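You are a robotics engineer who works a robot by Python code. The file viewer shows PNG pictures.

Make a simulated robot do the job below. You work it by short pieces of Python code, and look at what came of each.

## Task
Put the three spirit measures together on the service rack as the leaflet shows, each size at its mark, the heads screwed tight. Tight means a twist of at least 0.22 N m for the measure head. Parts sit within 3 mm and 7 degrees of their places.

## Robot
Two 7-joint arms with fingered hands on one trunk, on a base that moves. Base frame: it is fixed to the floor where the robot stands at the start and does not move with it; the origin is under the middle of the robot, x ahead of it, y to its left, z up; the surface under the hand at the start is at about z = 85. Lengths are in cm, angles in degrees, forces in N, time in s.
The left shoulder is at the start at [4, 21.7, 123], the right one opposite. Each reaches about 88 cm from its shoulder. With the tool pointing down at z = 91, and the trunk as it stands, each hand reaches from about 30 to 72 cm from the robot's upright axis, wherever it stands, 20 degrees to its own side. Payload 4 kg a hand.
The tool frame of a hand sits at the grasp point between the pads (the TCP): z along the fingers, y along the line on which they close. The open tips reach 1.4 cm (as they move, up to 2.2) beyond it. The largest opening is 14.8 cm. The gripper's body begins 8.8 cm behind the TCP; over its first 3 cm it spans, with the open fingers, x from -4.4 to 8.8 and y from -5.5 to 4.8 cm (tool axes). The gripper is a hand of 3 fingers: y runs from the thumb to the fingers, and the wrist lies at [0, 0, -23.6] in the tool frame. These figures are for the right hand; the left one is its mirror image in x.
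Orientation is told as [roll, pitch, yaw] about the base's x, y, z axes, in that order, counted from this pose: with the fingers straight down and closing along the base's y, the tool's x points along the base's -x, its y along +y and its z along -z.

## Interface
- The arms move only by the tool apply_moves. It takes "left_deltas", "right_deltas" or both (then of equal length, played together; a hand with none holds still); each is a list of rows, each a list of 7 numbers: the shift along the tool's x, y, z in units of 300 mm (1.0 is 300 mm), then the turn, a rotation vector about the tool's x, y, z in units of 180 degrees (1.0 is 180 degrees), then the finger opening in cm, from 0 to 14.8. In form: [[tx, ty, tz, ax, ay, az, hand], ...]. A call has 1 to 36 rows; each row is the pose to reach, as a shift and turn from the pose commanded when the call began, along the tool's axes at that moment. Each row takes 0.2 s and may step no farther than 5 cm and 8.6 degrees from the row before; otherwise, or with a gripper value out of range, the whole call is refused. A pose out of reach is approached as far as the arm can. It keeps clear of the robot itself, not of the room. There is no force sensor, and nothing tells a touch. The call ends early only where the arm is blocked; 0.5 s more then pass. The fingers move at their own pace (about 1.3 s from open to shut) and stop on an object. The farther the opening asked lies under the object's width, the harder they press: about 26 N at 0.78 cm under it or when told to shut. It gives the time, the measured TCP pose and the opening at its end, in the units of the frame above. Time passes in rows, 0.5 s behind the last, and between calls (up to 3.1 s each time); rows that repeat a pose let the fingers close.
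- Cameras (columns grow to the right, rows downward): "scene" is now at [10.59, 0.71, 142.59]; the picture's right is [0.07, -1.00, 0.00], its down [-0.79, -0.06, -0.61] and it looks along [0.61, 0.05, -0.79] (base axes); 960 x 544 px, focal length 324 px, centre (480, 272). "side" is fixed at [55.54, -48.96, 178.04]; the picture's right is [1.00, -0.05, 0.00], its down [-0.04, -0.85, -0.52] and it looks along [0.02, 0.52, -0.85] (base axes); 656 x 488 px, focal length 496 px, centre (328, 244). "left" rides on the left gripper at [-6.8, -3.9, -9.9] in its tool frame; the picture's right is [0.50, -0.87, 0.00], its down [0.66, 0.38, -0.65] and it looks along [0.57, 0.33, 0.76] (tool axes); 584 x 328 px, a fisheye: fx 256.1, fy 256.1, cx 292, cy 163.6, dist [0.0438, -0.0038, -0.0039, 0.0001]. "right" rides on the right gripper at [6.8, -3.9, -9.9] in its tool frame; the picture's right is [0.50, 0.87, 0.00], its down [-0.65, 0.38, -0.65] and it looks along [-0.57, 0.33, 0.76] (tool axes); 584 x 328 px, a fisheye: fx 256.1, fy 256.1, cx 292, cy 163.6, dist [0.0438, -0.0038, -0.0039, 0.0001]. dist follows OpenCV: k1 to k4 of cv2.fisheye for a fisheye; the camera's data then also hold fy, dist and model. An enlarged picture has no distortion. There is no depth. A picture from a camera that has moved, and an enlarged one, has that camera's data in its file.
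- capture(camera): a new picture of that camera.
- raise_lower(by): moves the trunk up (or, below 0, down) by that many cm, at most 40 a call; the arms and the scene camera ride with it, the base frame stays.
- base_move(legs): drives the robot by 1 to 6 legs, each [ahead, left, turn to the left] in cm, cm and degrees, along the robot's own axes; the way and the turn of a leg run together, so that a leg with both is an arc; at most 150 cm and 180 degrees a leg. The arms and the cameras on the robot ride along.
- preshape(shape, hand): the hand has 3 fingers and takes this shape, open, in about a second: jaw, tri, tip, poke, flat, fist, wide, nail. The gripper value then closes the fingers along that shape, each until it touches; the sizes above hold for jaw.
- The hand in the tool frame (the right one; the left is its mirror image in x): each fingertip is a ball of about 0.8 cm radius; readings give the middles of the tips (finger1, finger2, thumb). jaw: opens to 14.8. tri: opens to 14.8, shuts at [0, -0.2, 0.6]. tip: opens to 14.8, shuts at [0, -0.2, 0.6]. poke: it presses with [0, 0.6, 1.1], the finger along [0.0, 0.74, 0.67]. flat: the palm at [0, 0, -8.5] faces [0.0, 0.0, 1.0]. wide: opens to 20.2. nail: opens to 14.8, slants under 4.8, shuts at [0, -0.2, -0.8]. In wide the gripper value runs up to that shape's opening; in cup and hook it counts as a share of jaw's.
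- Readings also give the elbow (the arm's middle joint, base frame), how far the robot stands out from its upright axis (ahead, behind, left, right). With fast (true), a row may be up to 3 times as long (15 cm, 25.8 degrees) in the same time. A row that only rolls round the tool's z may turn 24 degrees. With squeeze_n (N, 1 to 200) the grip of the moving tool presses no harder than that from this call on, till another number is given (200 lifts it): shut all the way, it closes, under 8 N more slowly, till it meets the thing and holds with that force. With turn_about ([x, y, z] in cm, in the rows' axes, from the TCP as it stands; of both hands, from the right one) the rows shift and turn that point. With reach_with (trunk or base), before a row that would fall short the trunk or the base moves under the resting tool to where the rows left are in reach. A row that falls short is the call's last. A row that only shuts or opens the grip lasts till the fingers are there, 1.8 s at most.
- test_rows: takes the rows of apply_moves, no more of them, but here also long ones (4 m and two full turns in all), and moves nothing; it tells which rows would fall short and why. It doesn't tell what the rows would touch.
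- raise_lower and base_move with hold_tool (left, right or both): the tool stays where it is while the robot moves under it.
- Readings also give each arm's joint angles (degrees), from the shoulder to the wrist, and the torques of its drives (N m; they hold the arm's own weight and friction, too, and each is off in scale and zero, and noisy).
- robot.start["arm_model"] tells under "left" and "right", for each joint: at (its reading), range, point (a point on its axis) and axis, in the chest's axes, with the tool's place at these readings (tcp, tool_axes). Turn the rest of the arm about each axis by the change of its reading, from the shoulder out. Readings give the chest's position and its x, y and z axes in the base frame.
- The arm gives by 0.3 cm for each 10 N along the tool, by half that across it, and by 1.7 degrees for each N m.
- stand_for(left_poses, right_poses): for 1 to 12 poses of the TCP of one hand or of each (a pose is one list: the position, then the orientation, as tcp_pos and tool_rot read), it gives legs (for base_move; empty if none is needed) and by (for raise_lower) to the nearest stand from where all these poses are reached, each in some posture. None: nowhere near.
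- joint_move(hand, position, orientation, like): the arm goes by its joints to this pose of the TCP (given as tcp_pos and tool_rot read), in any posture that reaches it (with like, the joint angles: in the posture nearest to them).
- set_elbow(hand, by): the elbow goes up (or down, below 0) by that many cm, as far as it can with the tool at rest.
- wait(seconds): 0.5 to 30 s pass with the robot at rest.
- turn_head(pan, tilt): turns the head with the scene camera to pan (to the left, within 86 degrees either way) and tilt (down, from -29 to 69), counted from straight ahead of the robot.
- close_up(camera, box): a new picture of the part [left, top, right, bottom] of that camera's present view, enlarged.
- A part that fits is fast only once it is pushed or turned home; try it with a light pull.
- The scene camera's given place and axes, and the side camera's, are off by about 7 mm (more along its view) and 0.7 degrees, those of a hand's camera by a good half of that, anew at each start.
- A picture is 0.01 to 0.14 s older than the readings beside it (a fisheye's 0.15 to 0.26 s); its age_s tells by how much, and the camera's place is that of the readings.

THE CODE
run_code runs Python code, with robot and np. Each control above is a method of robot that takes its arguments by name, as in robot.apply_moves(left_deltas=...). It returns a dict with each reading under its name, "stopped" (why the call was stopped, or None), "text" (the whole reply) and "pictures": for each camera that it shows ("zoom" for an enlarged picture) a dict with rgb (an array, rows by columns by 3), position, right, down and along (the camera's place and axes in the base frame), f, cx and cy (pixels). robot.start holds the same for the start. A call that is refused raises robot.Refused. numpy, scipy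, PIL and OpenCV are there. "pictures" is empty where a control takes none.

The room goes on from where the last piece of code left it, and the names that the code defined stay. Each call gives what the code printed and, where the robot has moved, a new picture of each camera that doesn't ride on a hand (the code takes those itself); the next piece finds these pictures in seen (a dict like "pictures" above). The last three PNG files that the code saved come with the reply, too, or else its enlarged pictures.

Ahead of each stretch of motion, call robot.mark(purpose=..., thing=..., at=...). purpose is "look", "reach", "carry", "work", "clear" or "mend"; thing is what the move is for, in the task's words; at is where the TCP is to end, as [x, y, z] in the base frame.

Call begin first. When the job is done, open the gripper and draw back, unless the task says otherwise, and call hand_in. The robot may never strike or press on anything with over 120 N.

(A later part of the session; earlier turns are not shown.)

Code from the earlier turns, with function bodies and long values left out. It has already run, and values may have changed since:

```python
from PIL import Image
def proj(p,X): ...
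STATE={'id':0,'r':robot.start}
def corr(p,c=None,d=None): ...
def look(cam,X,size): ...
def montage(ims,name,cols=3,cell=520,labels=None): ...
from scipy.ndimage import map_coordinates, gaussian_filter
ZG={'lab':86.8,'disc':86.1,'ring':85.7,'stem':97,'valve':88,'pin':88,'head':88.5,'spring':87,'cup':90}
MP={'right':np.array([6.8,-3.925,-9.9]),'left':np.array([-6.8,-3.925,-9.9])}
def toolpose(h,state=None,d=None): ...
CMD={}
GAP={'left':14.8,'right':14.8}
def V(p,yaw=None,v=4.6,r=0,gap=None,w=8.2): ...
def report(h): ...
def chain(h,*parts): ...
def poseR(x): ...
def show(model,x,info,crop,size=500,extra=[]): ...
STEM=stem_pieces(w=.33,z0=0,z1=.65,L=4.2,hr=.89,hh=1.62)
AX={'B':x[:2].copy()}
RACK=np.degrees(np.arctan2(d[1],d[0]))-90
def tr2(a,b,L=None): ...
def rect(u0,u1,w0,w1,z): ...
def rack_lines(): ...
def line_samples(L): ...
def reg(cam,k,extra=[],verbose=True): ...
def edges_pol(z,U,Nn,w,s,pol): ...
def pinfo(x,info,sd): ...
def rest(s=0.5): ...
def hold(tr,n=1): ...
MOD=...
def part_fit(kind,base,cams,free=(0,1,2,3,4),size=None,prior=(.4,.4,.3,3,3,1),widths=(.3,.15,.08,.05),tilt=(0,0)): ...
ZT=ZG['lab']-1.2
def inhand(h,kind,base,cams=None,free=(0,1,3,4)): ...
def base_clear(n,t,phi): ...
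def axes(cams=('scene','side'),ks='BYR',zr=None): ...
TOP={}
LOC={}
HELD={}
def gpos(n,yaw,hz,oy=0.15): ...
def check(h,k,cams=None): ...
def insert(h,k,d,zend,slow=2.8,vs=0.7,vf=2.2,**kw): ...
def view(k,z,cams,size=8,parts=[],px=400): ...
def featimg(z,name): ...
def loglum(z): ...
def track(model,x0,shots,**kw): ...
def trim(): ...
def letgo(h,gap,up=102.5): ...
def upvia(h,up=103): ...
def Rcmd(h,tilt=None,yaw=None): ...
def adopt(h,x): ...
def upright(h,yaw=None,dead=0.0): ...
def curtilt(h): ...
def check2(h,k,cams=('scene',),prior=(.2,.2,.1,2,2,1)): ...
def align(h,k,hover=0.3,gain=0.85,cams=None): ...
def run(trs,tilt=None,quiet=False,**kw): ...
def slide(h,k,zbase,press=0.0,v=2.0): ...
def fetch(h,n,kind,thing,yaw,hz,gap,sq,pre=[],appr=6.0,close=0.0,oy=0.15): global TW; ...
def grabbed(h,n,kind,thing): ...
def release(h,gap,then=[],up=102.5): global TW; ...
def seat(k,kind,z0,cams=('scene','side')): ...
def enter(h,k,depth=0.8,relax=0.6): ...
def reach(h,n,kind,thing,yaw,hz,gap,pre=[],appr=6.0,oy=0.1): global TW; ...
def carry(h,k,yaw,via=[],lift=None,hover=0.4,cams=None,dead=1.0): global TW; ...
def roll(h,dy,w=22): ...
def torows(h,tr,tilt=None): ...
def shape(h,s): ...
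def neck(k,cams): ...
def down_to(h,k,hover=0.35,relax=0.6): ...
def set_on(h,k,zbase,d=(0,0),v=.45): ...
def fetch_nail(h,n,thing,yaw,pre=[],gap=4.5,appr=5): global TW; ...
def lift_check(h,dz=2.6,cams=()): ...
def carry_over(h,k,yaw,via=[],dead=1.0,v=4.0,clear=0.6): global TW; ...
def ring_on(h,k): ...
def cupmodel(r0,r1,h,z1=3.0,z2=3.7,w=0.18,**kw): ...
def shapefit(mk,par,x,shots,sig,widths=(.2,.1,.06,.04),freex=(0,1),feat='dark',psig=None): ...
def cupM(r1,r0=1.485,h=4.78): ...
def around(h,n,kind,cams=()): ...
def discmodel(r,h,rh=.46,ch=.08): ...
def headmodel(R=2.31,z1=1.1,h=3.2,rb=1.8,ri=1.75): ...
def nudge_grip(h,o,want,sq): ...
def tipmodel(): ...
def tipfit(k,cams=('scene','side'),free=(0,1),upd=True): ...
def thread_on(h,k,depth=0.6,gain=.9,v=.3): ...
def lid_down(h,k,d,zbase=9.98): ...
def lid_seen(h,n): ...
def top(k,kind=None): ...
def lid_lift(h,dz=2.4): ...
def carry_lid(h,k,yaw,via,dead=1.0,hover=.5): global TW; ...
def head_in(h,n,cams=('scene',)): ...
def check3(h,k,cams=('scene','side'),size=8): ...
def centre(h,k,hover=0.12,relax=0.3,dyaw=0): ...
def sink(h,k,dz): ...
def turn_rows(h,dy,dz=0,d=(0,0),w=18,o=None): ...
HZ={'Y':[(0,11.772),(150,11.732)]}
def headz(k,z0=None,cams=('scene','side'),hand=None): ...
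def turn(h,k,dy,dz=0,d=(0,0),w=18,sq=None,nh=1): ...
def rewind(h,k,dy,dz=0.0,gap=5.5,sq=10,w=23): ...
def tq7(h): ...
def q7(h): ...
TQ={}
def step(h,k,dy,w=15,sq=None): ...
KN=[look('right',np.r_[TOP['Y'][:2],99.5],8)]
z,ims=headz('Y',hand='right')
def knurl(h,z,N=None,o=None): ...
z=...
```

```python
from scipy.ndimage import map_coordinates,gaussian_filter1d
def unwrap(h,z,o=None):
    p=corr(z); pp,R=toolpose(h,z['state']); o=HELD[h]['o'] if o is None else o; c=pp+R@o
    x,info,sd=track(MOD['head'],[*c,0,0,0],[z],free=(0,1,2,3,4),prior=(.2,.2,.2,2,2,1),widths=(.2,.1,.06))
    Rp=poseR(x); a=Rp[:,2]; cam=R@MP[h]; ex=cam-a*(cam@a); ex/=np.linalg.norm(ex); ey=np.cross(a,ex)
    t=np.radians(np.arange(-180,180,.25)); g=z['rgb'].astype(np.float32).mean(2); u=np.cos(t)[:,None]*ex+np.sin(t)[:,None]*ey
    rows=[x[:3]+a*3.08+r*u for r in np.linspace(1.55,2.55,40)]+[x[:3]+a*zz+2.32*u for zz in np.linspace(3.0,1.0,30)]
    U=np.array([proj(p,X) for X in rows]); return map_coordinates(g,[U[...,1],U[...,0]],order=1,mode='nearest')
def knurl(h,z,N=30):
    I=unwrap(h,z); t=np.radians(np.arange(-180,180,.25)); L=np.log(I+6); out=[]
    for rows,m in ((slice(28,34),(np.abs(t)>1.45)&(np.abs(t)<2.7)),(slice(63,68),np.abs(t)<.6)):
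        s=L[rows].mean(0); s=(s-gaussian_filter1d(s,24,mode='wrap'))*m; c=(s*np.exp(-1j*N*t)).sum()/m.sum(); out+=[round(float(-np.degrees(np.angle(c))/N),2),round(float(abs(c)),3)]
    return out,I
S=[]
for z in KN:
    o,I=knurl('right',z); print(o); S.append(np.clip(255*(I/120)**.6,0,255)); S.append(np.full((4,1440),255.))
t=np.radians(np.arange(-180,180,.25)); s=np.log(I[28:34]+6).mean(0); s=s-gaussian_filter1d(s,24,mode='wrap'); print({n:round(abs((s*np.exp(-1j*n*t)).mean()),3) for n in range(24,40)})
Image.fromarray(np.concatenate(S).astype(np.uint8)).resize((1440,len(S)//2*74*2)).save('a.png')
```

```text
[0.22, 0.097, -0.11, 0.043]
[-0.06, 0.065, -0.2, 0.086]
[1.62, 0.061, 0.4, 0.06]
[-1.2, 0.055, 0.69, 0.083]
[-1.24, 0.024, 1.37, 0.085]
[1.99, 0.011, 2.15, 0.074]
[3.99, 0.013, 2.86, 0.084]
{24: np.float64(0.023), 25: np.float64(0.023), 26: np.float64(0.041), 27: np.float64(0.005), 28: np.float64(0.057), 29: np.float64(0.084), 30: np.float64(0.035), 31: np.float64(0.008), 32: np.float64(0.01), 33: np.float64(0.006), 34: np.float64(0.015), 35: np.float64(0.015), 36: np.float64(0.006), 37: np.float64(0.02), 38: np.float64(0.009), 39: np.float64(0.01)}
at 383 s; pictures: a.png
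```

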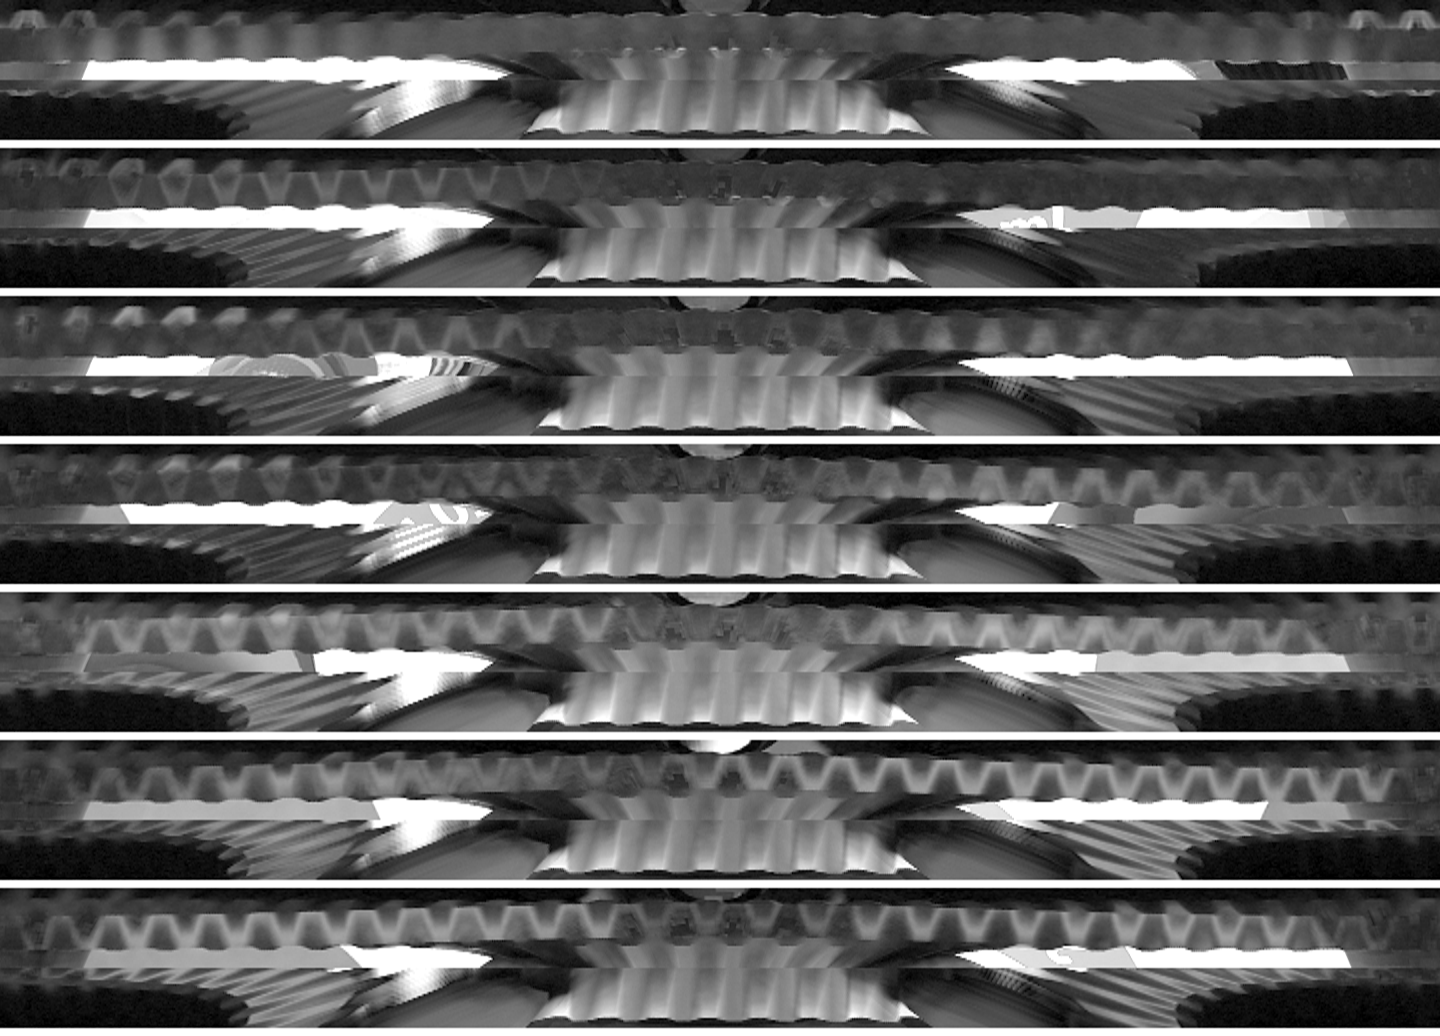

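```python
for dy in (-17,-10):
    t=step('right','Y',dy,sq=11); KN.append(look('right',np.r_[TOP['Y'][:2],99.5],8)); print(knurl('right',KN[-1],28)[0])
    if t>.1: break
print(TQ); z,ims=headz('Y'); HZ['Y'][-1]=(HZ['Y'][-1][0],z)
f=np.r_[AX['Y'],ZG['lab']]; sh=[look(c,f+[0,0,1],11) for c in ('scene','side')]
x,info,sd=track(STEM,[*f,0,0,RACK],sh,widths=(.2,.1,.05),zr=(-1,2)); pinfo(x,info,sd); print('foot',x[:3]-f)
montage(ims+show(STEM,x,info,(f+[0,0,1],11),520),'a.png',cols=4,cell=400)
```

```text
turned 1220 tq7 0.06 q7 58.6 gap 4.04 tips [[2.41, 1.4], [-2.32, 1.55], [0.02, -2.68]]
[-2.88, 0.137, 3.81, 0.109]
turned 1230 tq7 0.1 q7 67.7 gap 4.04 tips [[2.41, 1.4], [-2.32, 1.55], [0.02, -2.68]]
[-2.37, 0.126, 4.14, 0.111]
{'Y': [(1068, -0.24), (1098, -0.28), (1128, -0.3), (1158, -0.18), (1188, -0.04), (1203, -0.03), (1220, 0.06), (1230, 0.1)]}
fit [52.1  26.51 97.51  0.    0.    0.  ] sd [0.01 0.01 0.01] scene 118/229 side 84/236
Y head base over rack 11.38 xy off [0.02 0.05]
fit [ 52.09  26.62  86.03   1.54   0.15 -11.67] sd [0.02 0.01 0.03 0.52 0.41 0.21] scene 133/189 side 50/172
foot [ 0.02  0.15 -0.11]
at 385 s; pictures: scene, side, a.png
```

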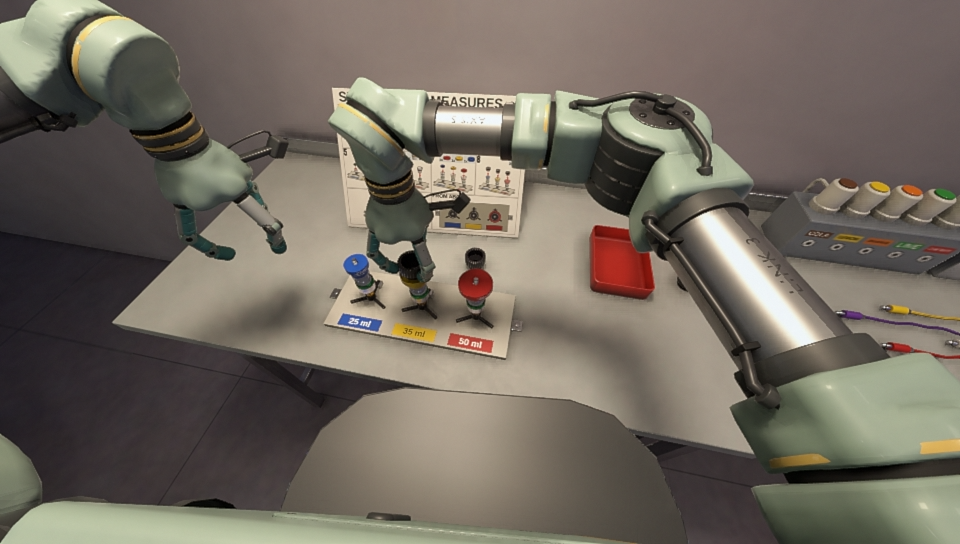

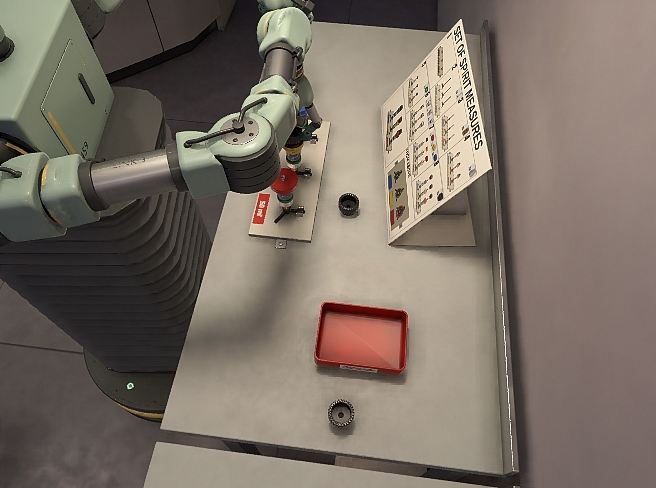

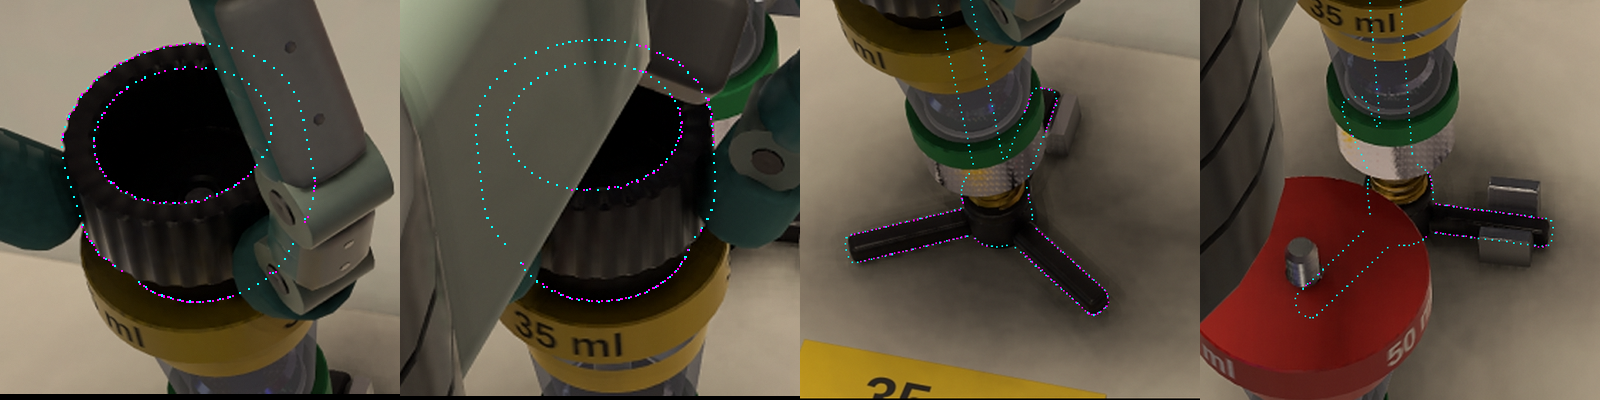

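```python
letgo('right',6.2,104)
reach('right','headR','head','measure head',140,2.85,6.2,pre=[V(np.r_[CMD['right']['p'][:2],104.6],CMD['right']['yaw'],r=1.5,v=3.5,gap=6.2),V([56,2,103],100,r=10,v=4.4,gap=6.2)],appr=5.0,oy=0.15)
p,R=toolpose('right'); x,info=part_fit('head',np.r_[LOC['headR'],ZT],['right'],free=(0,1,2),widths=(.35,.2,.1,.06)); print('in tool',R.T@(x[:3]-p))
ims=show(MOD['head'],x,info,(x[:3]+[0,0,1.6],10),400)
reg('scene','Y'); reg('side','Y')
ims+=seat('Y','head',11.37,('scene','side'))+seat('Y','discY',10.26,('scene','side'))+seat('Y','ring',5.23,('scene','side'))
montage(ims,'a.png',cols=4,cell=400)
```

```text
right cmd [ 59.49 -29.34  87.82] 140.0 | cam-cmd [-0.06 -0.17 -0.02] [ 0.15  0.28 -0.17] | read-cmd [-0.09 -0.14 -0.12] | gap 6.29
   q [87.6, 51.8, -108.0, 74.8, -110.5, 83.3, -54.2] elbow [33.26, -35.39, 120.77] tips [[3.38, 1.82, 0.63], [-3.39, 1.97, 0.64], [-0.04, -3.91, 0.63]] tq [16.5, 0.96, 4.45, -0.46, -0.2, 0.02, -0.32] chest [7.66, 14.9, 122.62] t 391.3
fit [ 59.38 -29.43  85.07   0.     0.     0.  ] sd [0.02 0.01 0.02] right 168/221
in tool [-0.1  -0.04  2.73]
reg scene [ 0.01 -0.01  0.02] [-0.02 -0.01  0.01] ['30/56', '31/56', '9/56', '72/72', '72/72', '72/72']
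reg side [-0.   -0.    0.02] [-0. -0.  0.] ['50/56', '44/56', '46/56', '54/72', '56/72', '72/72']
fit [52.04 26.55 97.5   0.56 -0.26  0.  ] sd [0.01 0.01 0.01 0.27 0.27] scene 221/229 side 221/235
SEAT Y head z 11.37 xy off [-0.03  0.08] tilt [ 0.56 -0.26]
fit [52.08 26.64 96.44  3.16 -2.4   0.  ] sd [0.01 0.01 0.02 0.57 0.54] scene 121/166 side 99/162
SEAT Y discY z 10.31 xy off [0.01 0.17] tilt [ 3.16 -2.4 ]
fit [52.09 26.52 91.33  0.45 -0.15  0.  ] sd [0.01 0.01 0.02 0.8  0.87] scene 97/159 side 108/154
SEAT Y ring z 5.2 xy off [0.02 0.05] tilt [ 0.45 -0.15]
at 391 s; pictures: scene, side, a.png
```

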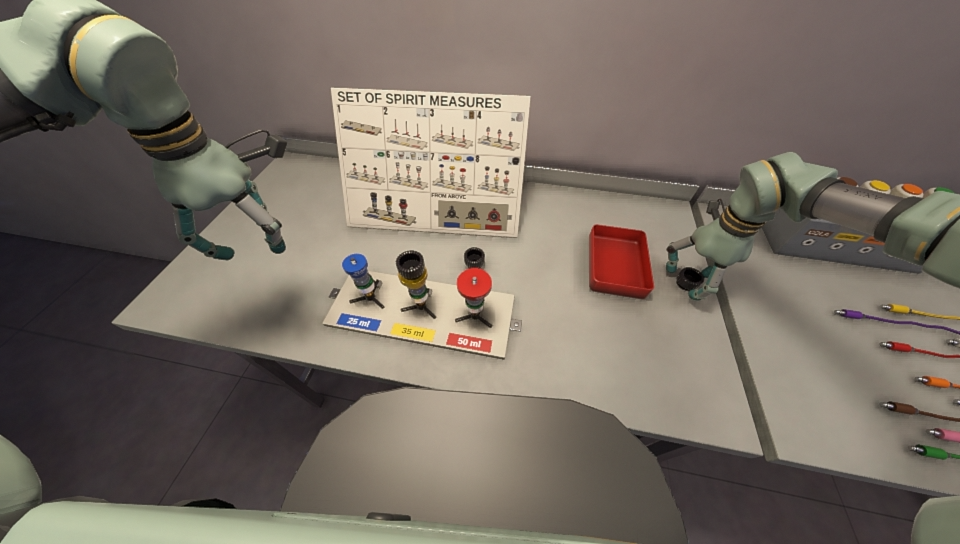

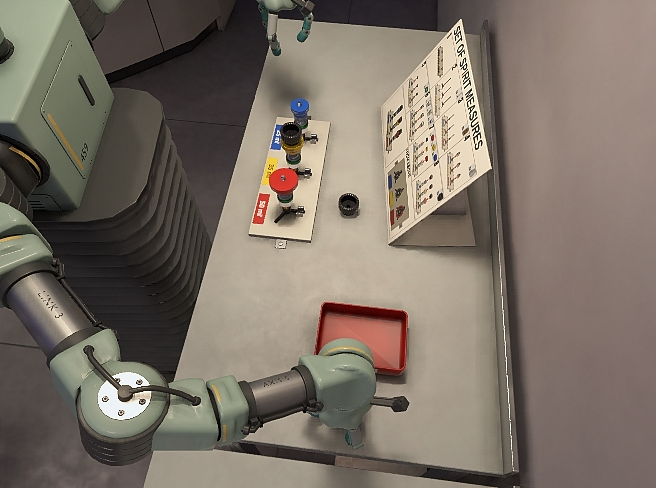

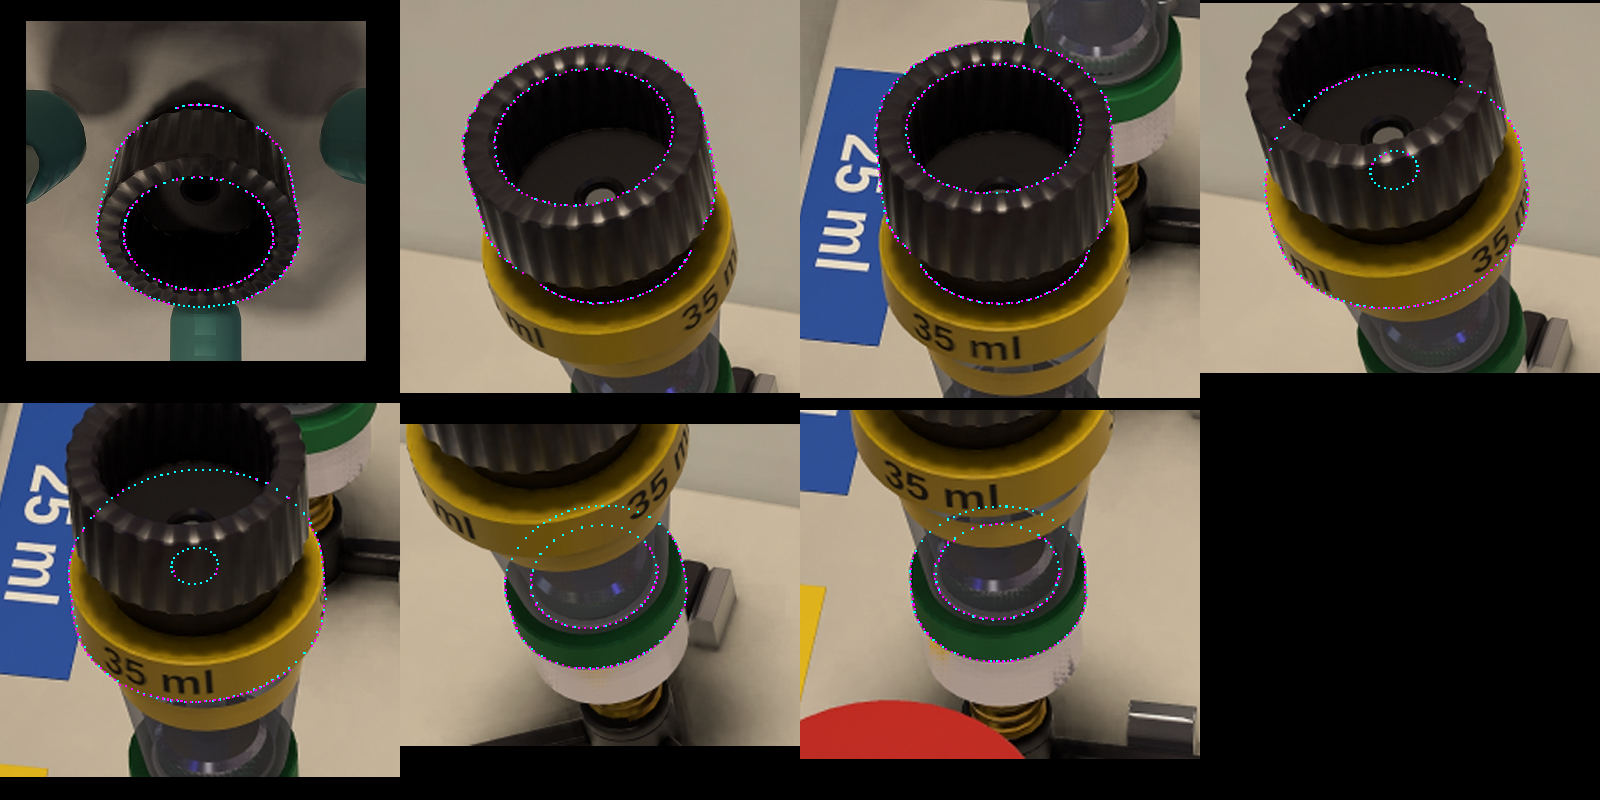

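```python
r=run({'right':chain('right',0.0)},squeeze_n=10)
ims=head_in('right','headR',('scene','side'))[:1]; H=HELD['right']
reg('scene','R',verbose=False); tipfit('R',free=(0,1),upd=True)
if 3.8<r['right_finger_gap']<4.5 and np.hypot(*H['a'][:2])<.06:
    H['o'][2]-=.05; p0=CMD['right']['p']
    ims+=carry_lid('right','R',292,[V(np.r_[p0[:2],97],160,r=4,v=3),V([53,0,104],250,r=9,v=3.8)],dead=1.5,hover=.5)
montage(ims,'a.png',cols=4,cell=400)
```

```text
right cmd [ 59.49 -29.34  87.82] 140.0 | cam-cmd [-0.08 -0.16  0.01] [ 0.29  0.3  -0.24] | read-cmd [-0.12  0.05 -0.08] | gap 4.32
   q [87.7, 51.9, -108.0, 75.2, -110.6, 83.3, -53.9] elbow [33.27, -35.08, 120.99] tips [[2.4, 1.42, 0.52], [-2.4, 1.43, 0.55], [-0.03, -2.72, 0.48]] tq [16.9, 1.49, 4.55, -0.58, -0.06, 0.03, -0.28] chest [7.66, 14.89, 122.62] t 393.1
fit [ 59.32 -29.55  85.09  -0.24   1.06   0.  ] sd [0.04 0.03 0.03 0.58 0.54] right 148/222
in hand [-0.05  0.08  2.74] tilt [-0.24  1.06]
fit [ 59.6  -29.69  84.77  -0.51  -0.82   0.  ] sd [0.02 0.02 0.02 0.35 0.39] scene 166/248 side 17/213
fit [50.11 15.69 98.54  0.    0.    0.  ] sd [0.01 0.01] scene 48/52 side 52/54
R tip moved [-0.    0.02  0.  ]
right cmd [ 50.01  15.7  101.73] 292.0 | cam-cmd [-0.09  0.28 -0.21] [-0.07  0.21 -0.16] | read-cmd [ 0.11  0.19 -0.13] | gap 4.27
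   q [105.6, 8.1, -104.4, 101.7, -103.4, 89.6, -141.4] elbow [45.28, -11.11, 131.81] tips [[2.4, 1.42, 0.52], [-2.4, 1.43, 0.55], [-0.03, -2.72, 0.48]] tq [15.92, 2.52, 4.56, -1.77, -0.07, -0.02, -0.34] chest [7.61, 14.97, 122.42] t 399.5
fit [49.97 15.99 98.92 -0.73 -0.06  0.  ] sd [0.03 0.03 0.03 0.54 0.5 ] right 158/222
fit [50.01 15.9  98.92 -0.73 -0.06  0.  ] sd [0.01 0.01] scene 111/225
fit [50.04 15.89 98.92 -0.73 -0.06  0.  ] sd [0.01 0.01] side 124/231
off [ 0.07 -0.24 -0.33] miss [0.04 0.03 0.  ] tilt [-0.73 -0.06] in hand [0.02 0.03 2.7 ]
shift in hand [ 0.07 -0.05  0.01]
at 400 s; pictures: scene, side, a.png
```

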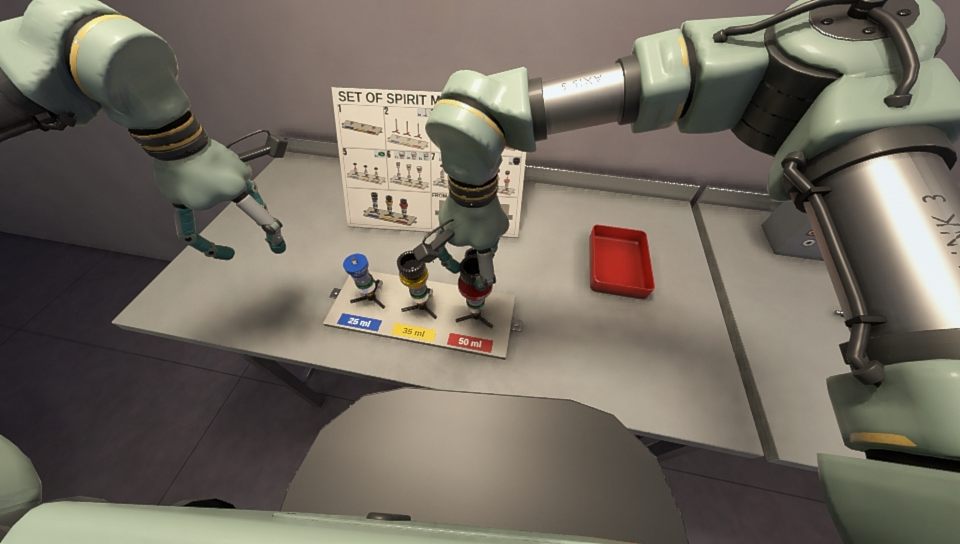

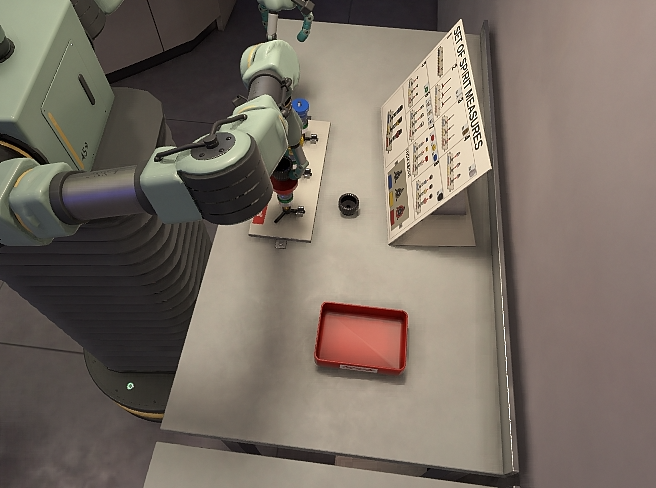

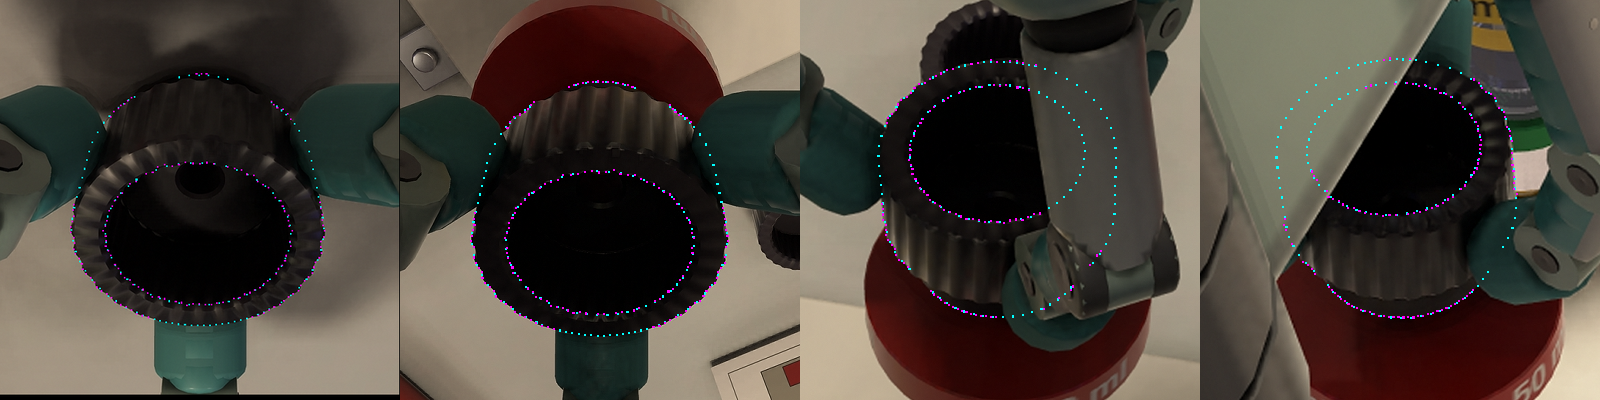

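```python
ims=centre('right','R',hover=.2,relax=.45,dyaw=19); H=HELD['right']; off=top('R')-H['x'][:3]
if np.hypot(*off[:2])<.13:
    ims+=thread_on('right','R',depth=0.8,gain=.7,v=.3); report('right')
montage(ims,'a.png')
```

```text
err [-0.06  0.25 -0.11] move [ 0.06 -0.13 -0.17]
right cmd [ 50.01  15.82 101.45] 311.0 | cam-cmd [ 0.02 -0.16  0.04] [-0.29  0.08 -0.2 ] | read-cmd [ 0.17 -0.18  0.05] | gap 4.27
   q [106.4, 8.0, -105.7, 101.6, -102.0, 88.1, -160.4] elbow [45.01, -11.14, 132.2] tips [[2.4, 1.42, 0.52], [-2.4, 1.43, 0.55], [-0.03, -2.72, 0.48]] tq [16.37, 2.29, 4.78, -1.71, -0.07, -0.02, -0.27] chest [7.61, 14.96, 122.42] t 401.0
fit [50.09 15.7  98.76 -0.91 -0.23  0.  ] sd [0.03 0.03 0.03 0.6  0.43] right 162/221
fit [50.09 15.67 98.76 -0.91 -0.23  0.  ] sd [0.01 0.01] scene 154/225
fit [50.1  15.66 98.76 -0.91 -0.23  0.  ] sd [0.01 0.01] side 136/231
off [ 0.    0.01 -0.2 ] miss [0.01 0.01 0.  ] tilt [-0.91 -0.23] in hand [0.01 0.03 2.72]
fit [50.01 15.75 97.99 -0.53 -0.48  0.  ] sd [0.03 0.03 0.03 0.6  0.45] right 157/222
fit [49.98 15.69 97.99 -0.53 -0.48  0.  ] sd [0.01 0.01] scene 148/222
fit [50.02 15.63 97.99 -0.53 -0.48  0.  ] sd [0.01 0.01] side 125/230
off [ 0.08 -0.01  0.61] miss [0.03 0.02 0.02] tilt [-0.53 -0.48] in hand [-0.    0.03  2.68]
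slip [-0.01 -0.   -0.04] base over rack 11.801998058984466 hand short by 0.18720676378516998
right cmd [ 50.08  15.68 100.48] 311.0 | cam-cmd [-0.09  0.06  0.19] [-0.26  0.04 -0.35] | read-cmd [0.1  0.05 0.2 ] | gap 4.28
   q [105.6, 7.8, -106.2, 101.8, -102.8, 87.4, -159.5] elbow [45.12, -10.96, 131.4] tips [[2.4, 1.42, 0.52], [-2.4, 1.43, 0.55], [-0.03, -2.72, 0.48]] tq [14.97, 1.06, 4.34, -1.49, 0.07, -0.13, -0.3] chest [7.58, 14.94, 122.42] t 402.3
at 402 s; pictures: scene, side, a.png
```

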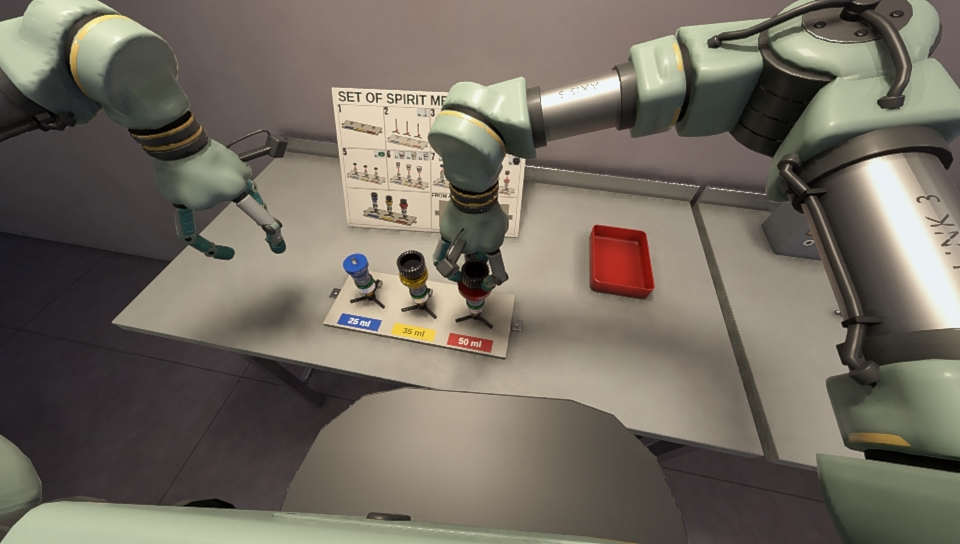

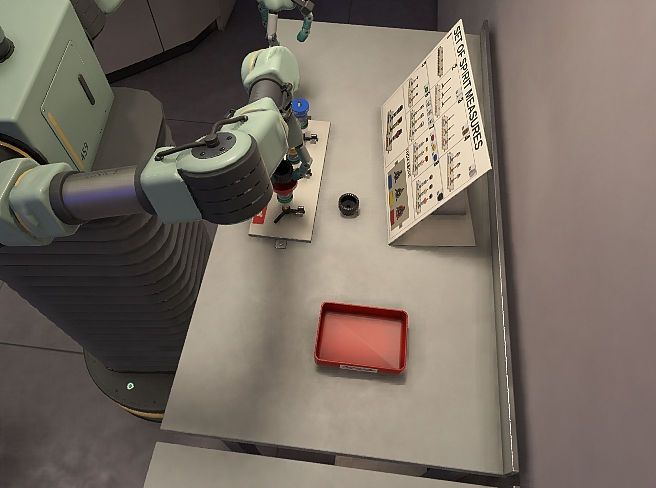

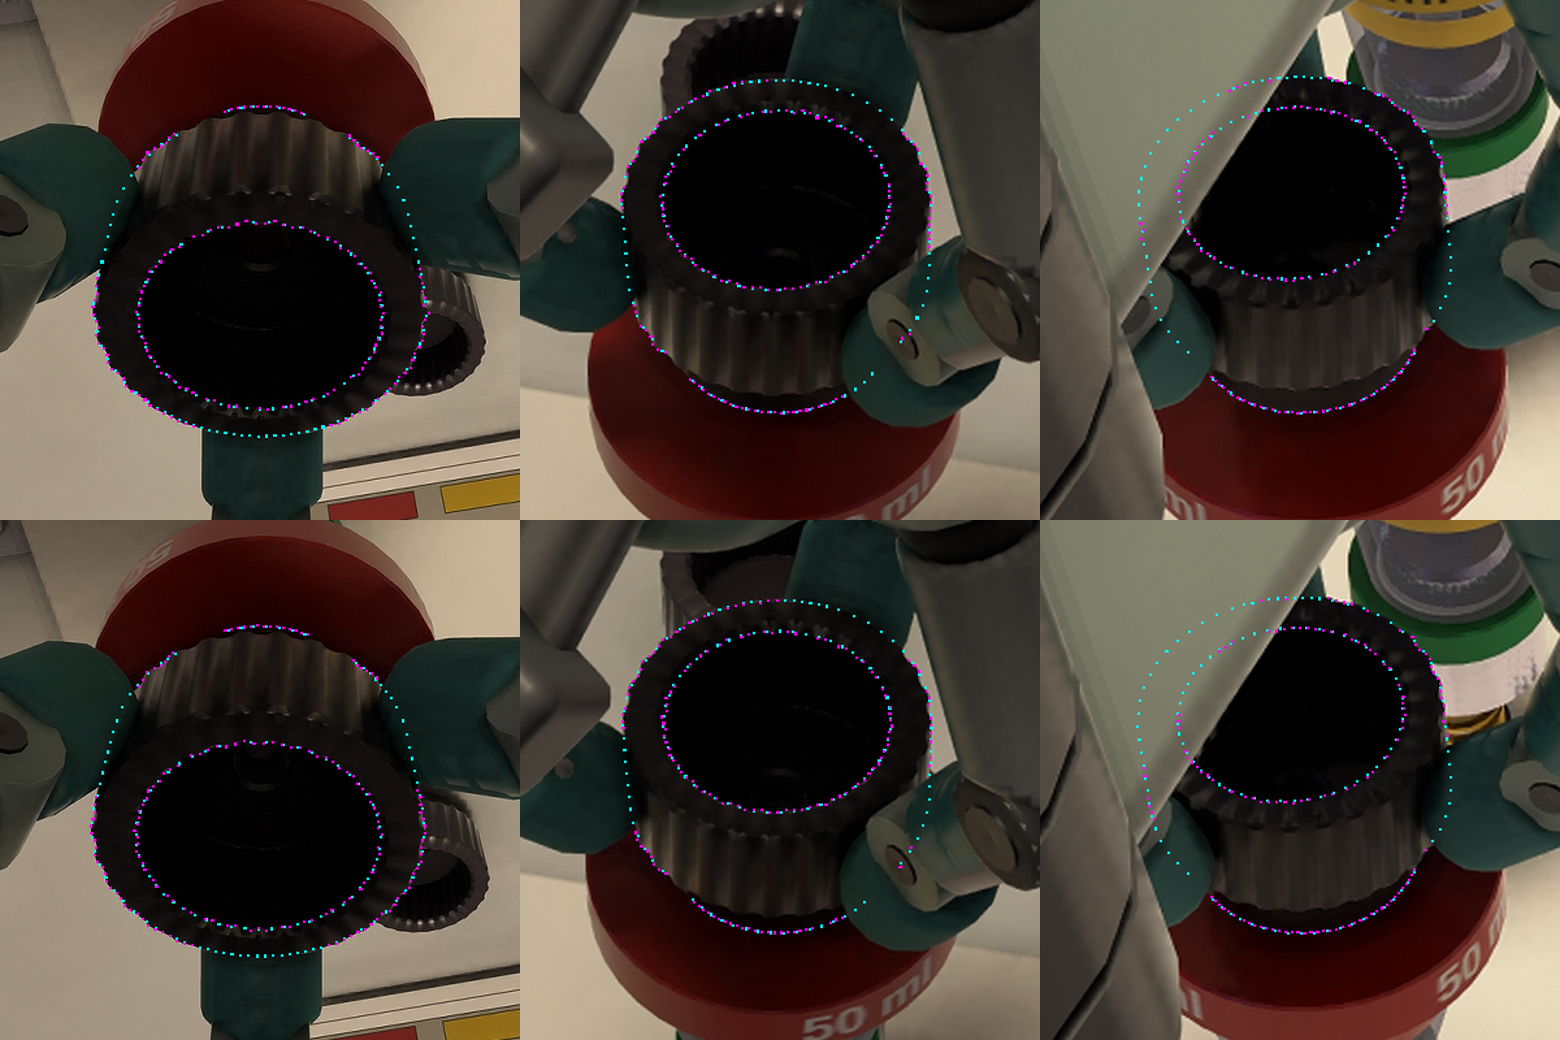

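```python
HZ['R']=[(0,11.80)]
print(robot.test_rows(right_deltas=torows('right',turn_rows('right',-337)))['text'][:100])
ims=turn('right','R',-337,dz=.1,d=(.03,0),w=20); montage(ims,'a.png')
```

```text
every row is in reach
right fingertips at the last pose, as now bent (base frame): [[48.6, 18.1, 99.
right cmd [ 50.12  15.67 100.38] -26.0 | cam-cmd [-0.12  0.09  0.16] [ 0.1  -0.25 -0.23] | read-cmd [-0.03  0.08  0.01] | gap 4.36
   q [79.4, 7.9, -74.1, 102.1, -148.3, 134.7, 154.4] elbow [45.76, -11.13, 117.0] tips [[2.4, 1.42, 0.52], [-2.4, 1.43, 0.55], [-0.03, -2.72, 0.48]] tq [15.86, -0.63, 3.8, 0.16, -0.04, 0.0, -0.26] chest [7.65, 15.01, 122.89] t 406.7
fit [50.18 15.68 97.64  0.    0.    0.  ] sd [0.01 0.01 0.02] scene 127/225 side 69/229
R head base over rack 11.506 xy off [ 0.07 -0.  ]
fit [50.01 15.79 97.92 -0.1  -0.91  0.  ] sd [0.03 0.03 0.03 0.62 0.39] right 161/223
in hand [0.01 0.03 2.62] slip [ 0.02 -0.   -0.06]
[(0, 11.8), (337, np.float64(11.506))]
at 407 s; pictures: scene, side, a.png
```

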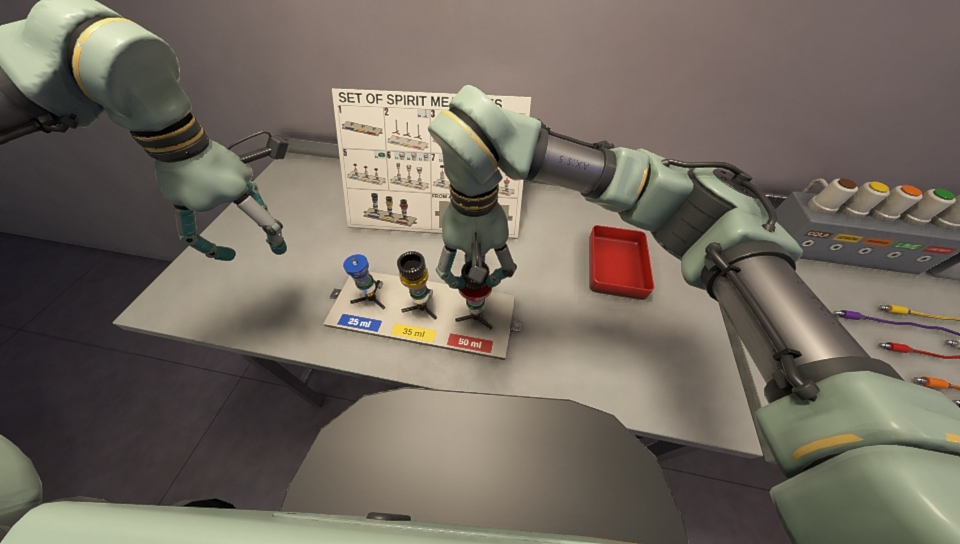

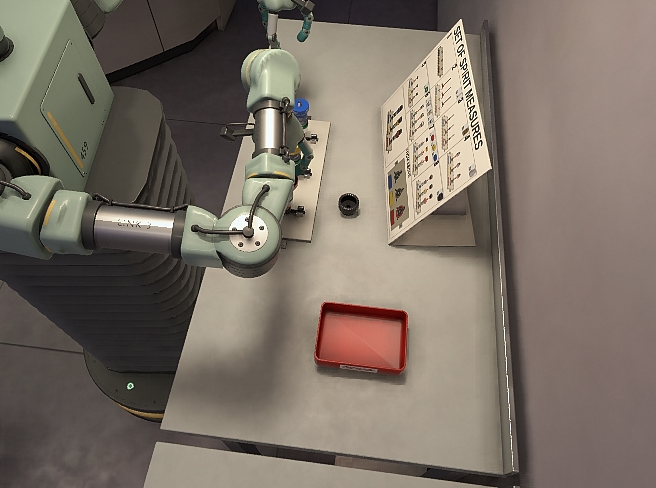

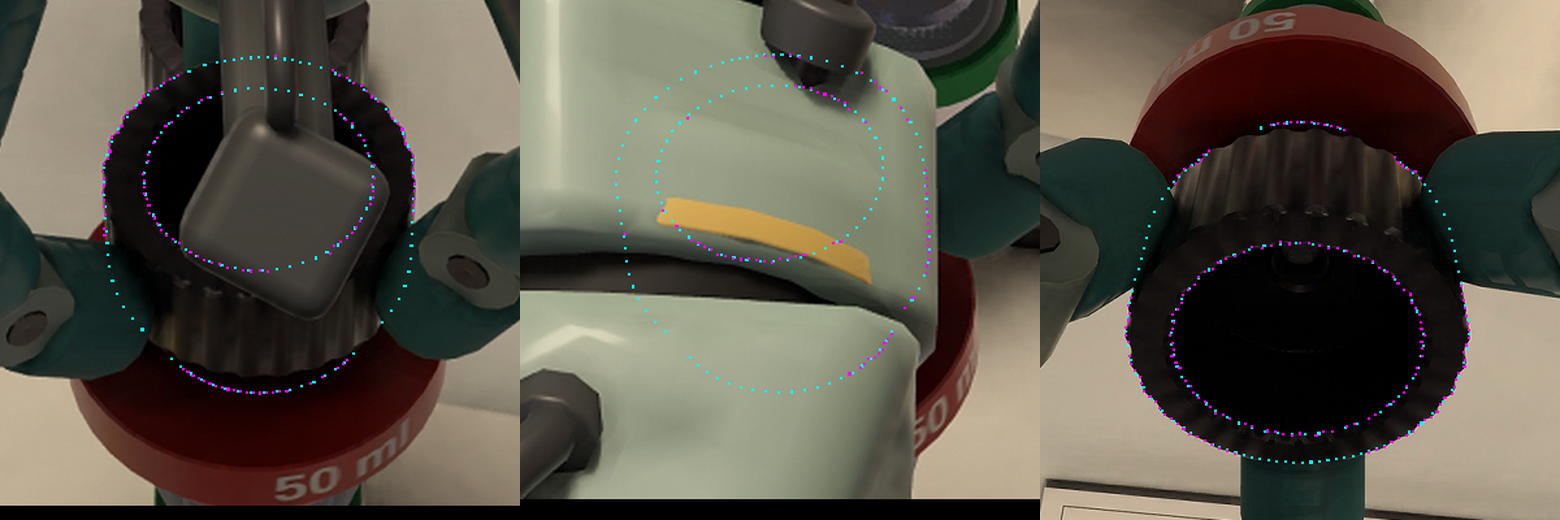

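```python
HZ['R'][-1]=(337,11.68)
ims=rewind('right','R',337,dz=.05); reg('scene','R',verbose=False); z,i2=headz('R'); ims+=i2; HZ['R'][-1]=(337,round(z,3))
def turn(h,k,dy,dz=0,d=(0,0),w=18,sq=None,nh=0):
    tr=turn_rows(h,dy,dz,d,w); tr=hold(tr,nh) if nh else tr; kw={} if sq is None else dict(squeeze_n=sq)
    robot.mark(purpose='work',thing='measure head',at=tr[-1,:3].tolist())
    r=run({h:tr},**kw); HZ[k].append((HZ[k][-1][0]-dy,HZ[k][-1][1]+dy*.125/360)); TQ.setdefault(k,[]).append((HZ[k][-1][0],tq7(h)))
if 11.6<z<11.74:
    turn('right','R',-337,dz=.11,w=22); print(HZ['R'],TQ['R'])
    if tq7('right')<-.17:
        ims+=rewind('right','R',337,dz=.05,sq=8); reg('scene','R',verbose=False); z,i2=headz('R'); ims+=i2; HZ['R'][-1]=(674,round(z,3))
montage(ims,'a.png')
```

```text
right cmd [ 50.11  15.67 100.43] 311.0 | cam-cmd [-0.02  0.11 -0.11] [-0.32 -0.36 -0.06] | read-cmd [ 0.1   0.14 -0.11] | gap 3.93
   q [106.8, 7.2, -108.1, 101.6, -101.1, 85.3, -159.2] elbow [45.08, -10.71, 132.12] tips [[2.41, 1.49, 0.61], [-2.39, 1.34, 0.6], [-0.02, -2.73, 0.64]] tq [17.12, 1.4, 4.6, -1.19, -0.16, -0.09, -0.28] chest [7.57, 15.16, 122.43] t 412.8
fit [50.09 15.78 97.82 -0.57 -0.13  0.  ] sd [0.03 0.03 0.03 0.53 0.4 ] right 165/221
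in hand [0.01 0.01 2.49]
fit [50.21 15.76 97.81  0.    0.    0.  ] sd [0.01 0.01 0.01] scene 154/225 side 154/229
R head base over rack 11.676 xy off [0.1  0.07]
right cmd [ 50.12  15.67 100.32] -26.0 | cam-cmd [-0.15 -0.04 -0.02] [-0.22  0.2   0.09] | read-cmd [-0.08  0.11 -0.09] | gap 3.84
   q [80.0, 8.1, -74.6, 101.9, -146.7, 133.7, 154.8] elbow [45.91, -11.18, 117.04] tips [[2.33, 1.4, 0.6], [-2.39, 1.34, 0.6], [-0.02, -2.73, 0.64]] tq [16.99, -0.87, 5.72, 1.22, -0.13, 0.21, -0.26] chest [7.6, 15.15, 122.47] t 416.9
[(0, 11.8), (337, np.float64(11.676)), (674, np.float64(11.55898611111111))] [(674, -0.26)]
right cmd [ 50.11  15.67 100.37] 311.0 | cam-cmd [ 0.03  0.03 -0.09] [-0.14 -0.21 -0.08] | read-cmd [ 0.1   0.05 -0.07] | gap 4.03
   q [107.0, 7.1, -108.6, 101.9, -100.8, 84.5, -158.7] elbow [45.05, -10.77, 132.37] tips [[2.33, 1.4, 0.6], [-2.39, 1.34, 0.6], [-0.02, -2.73, 0.64]] tq [17.23, 1.89, 5.35, -1.08, -0.13, -0.02, -0.29] chest [7.7, 15.03, 122.76] t 423.1
fit [50.21 15.72 97.73 -0.52 -0.17  0.  ] sd [0.03 0.03 0.03 0.56 0.41] right 161/222
in hand [-0.02  0.08  2.55]
fit [50.16 15.75 97.68  0.    0.    0.  ] sd [0.01 0.01 0.01] scene 151/225 side 157/229
R head base over rack 11.554 xy off [0.06 0.06]
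at 423 s; pictures: scene, side, a.png
```

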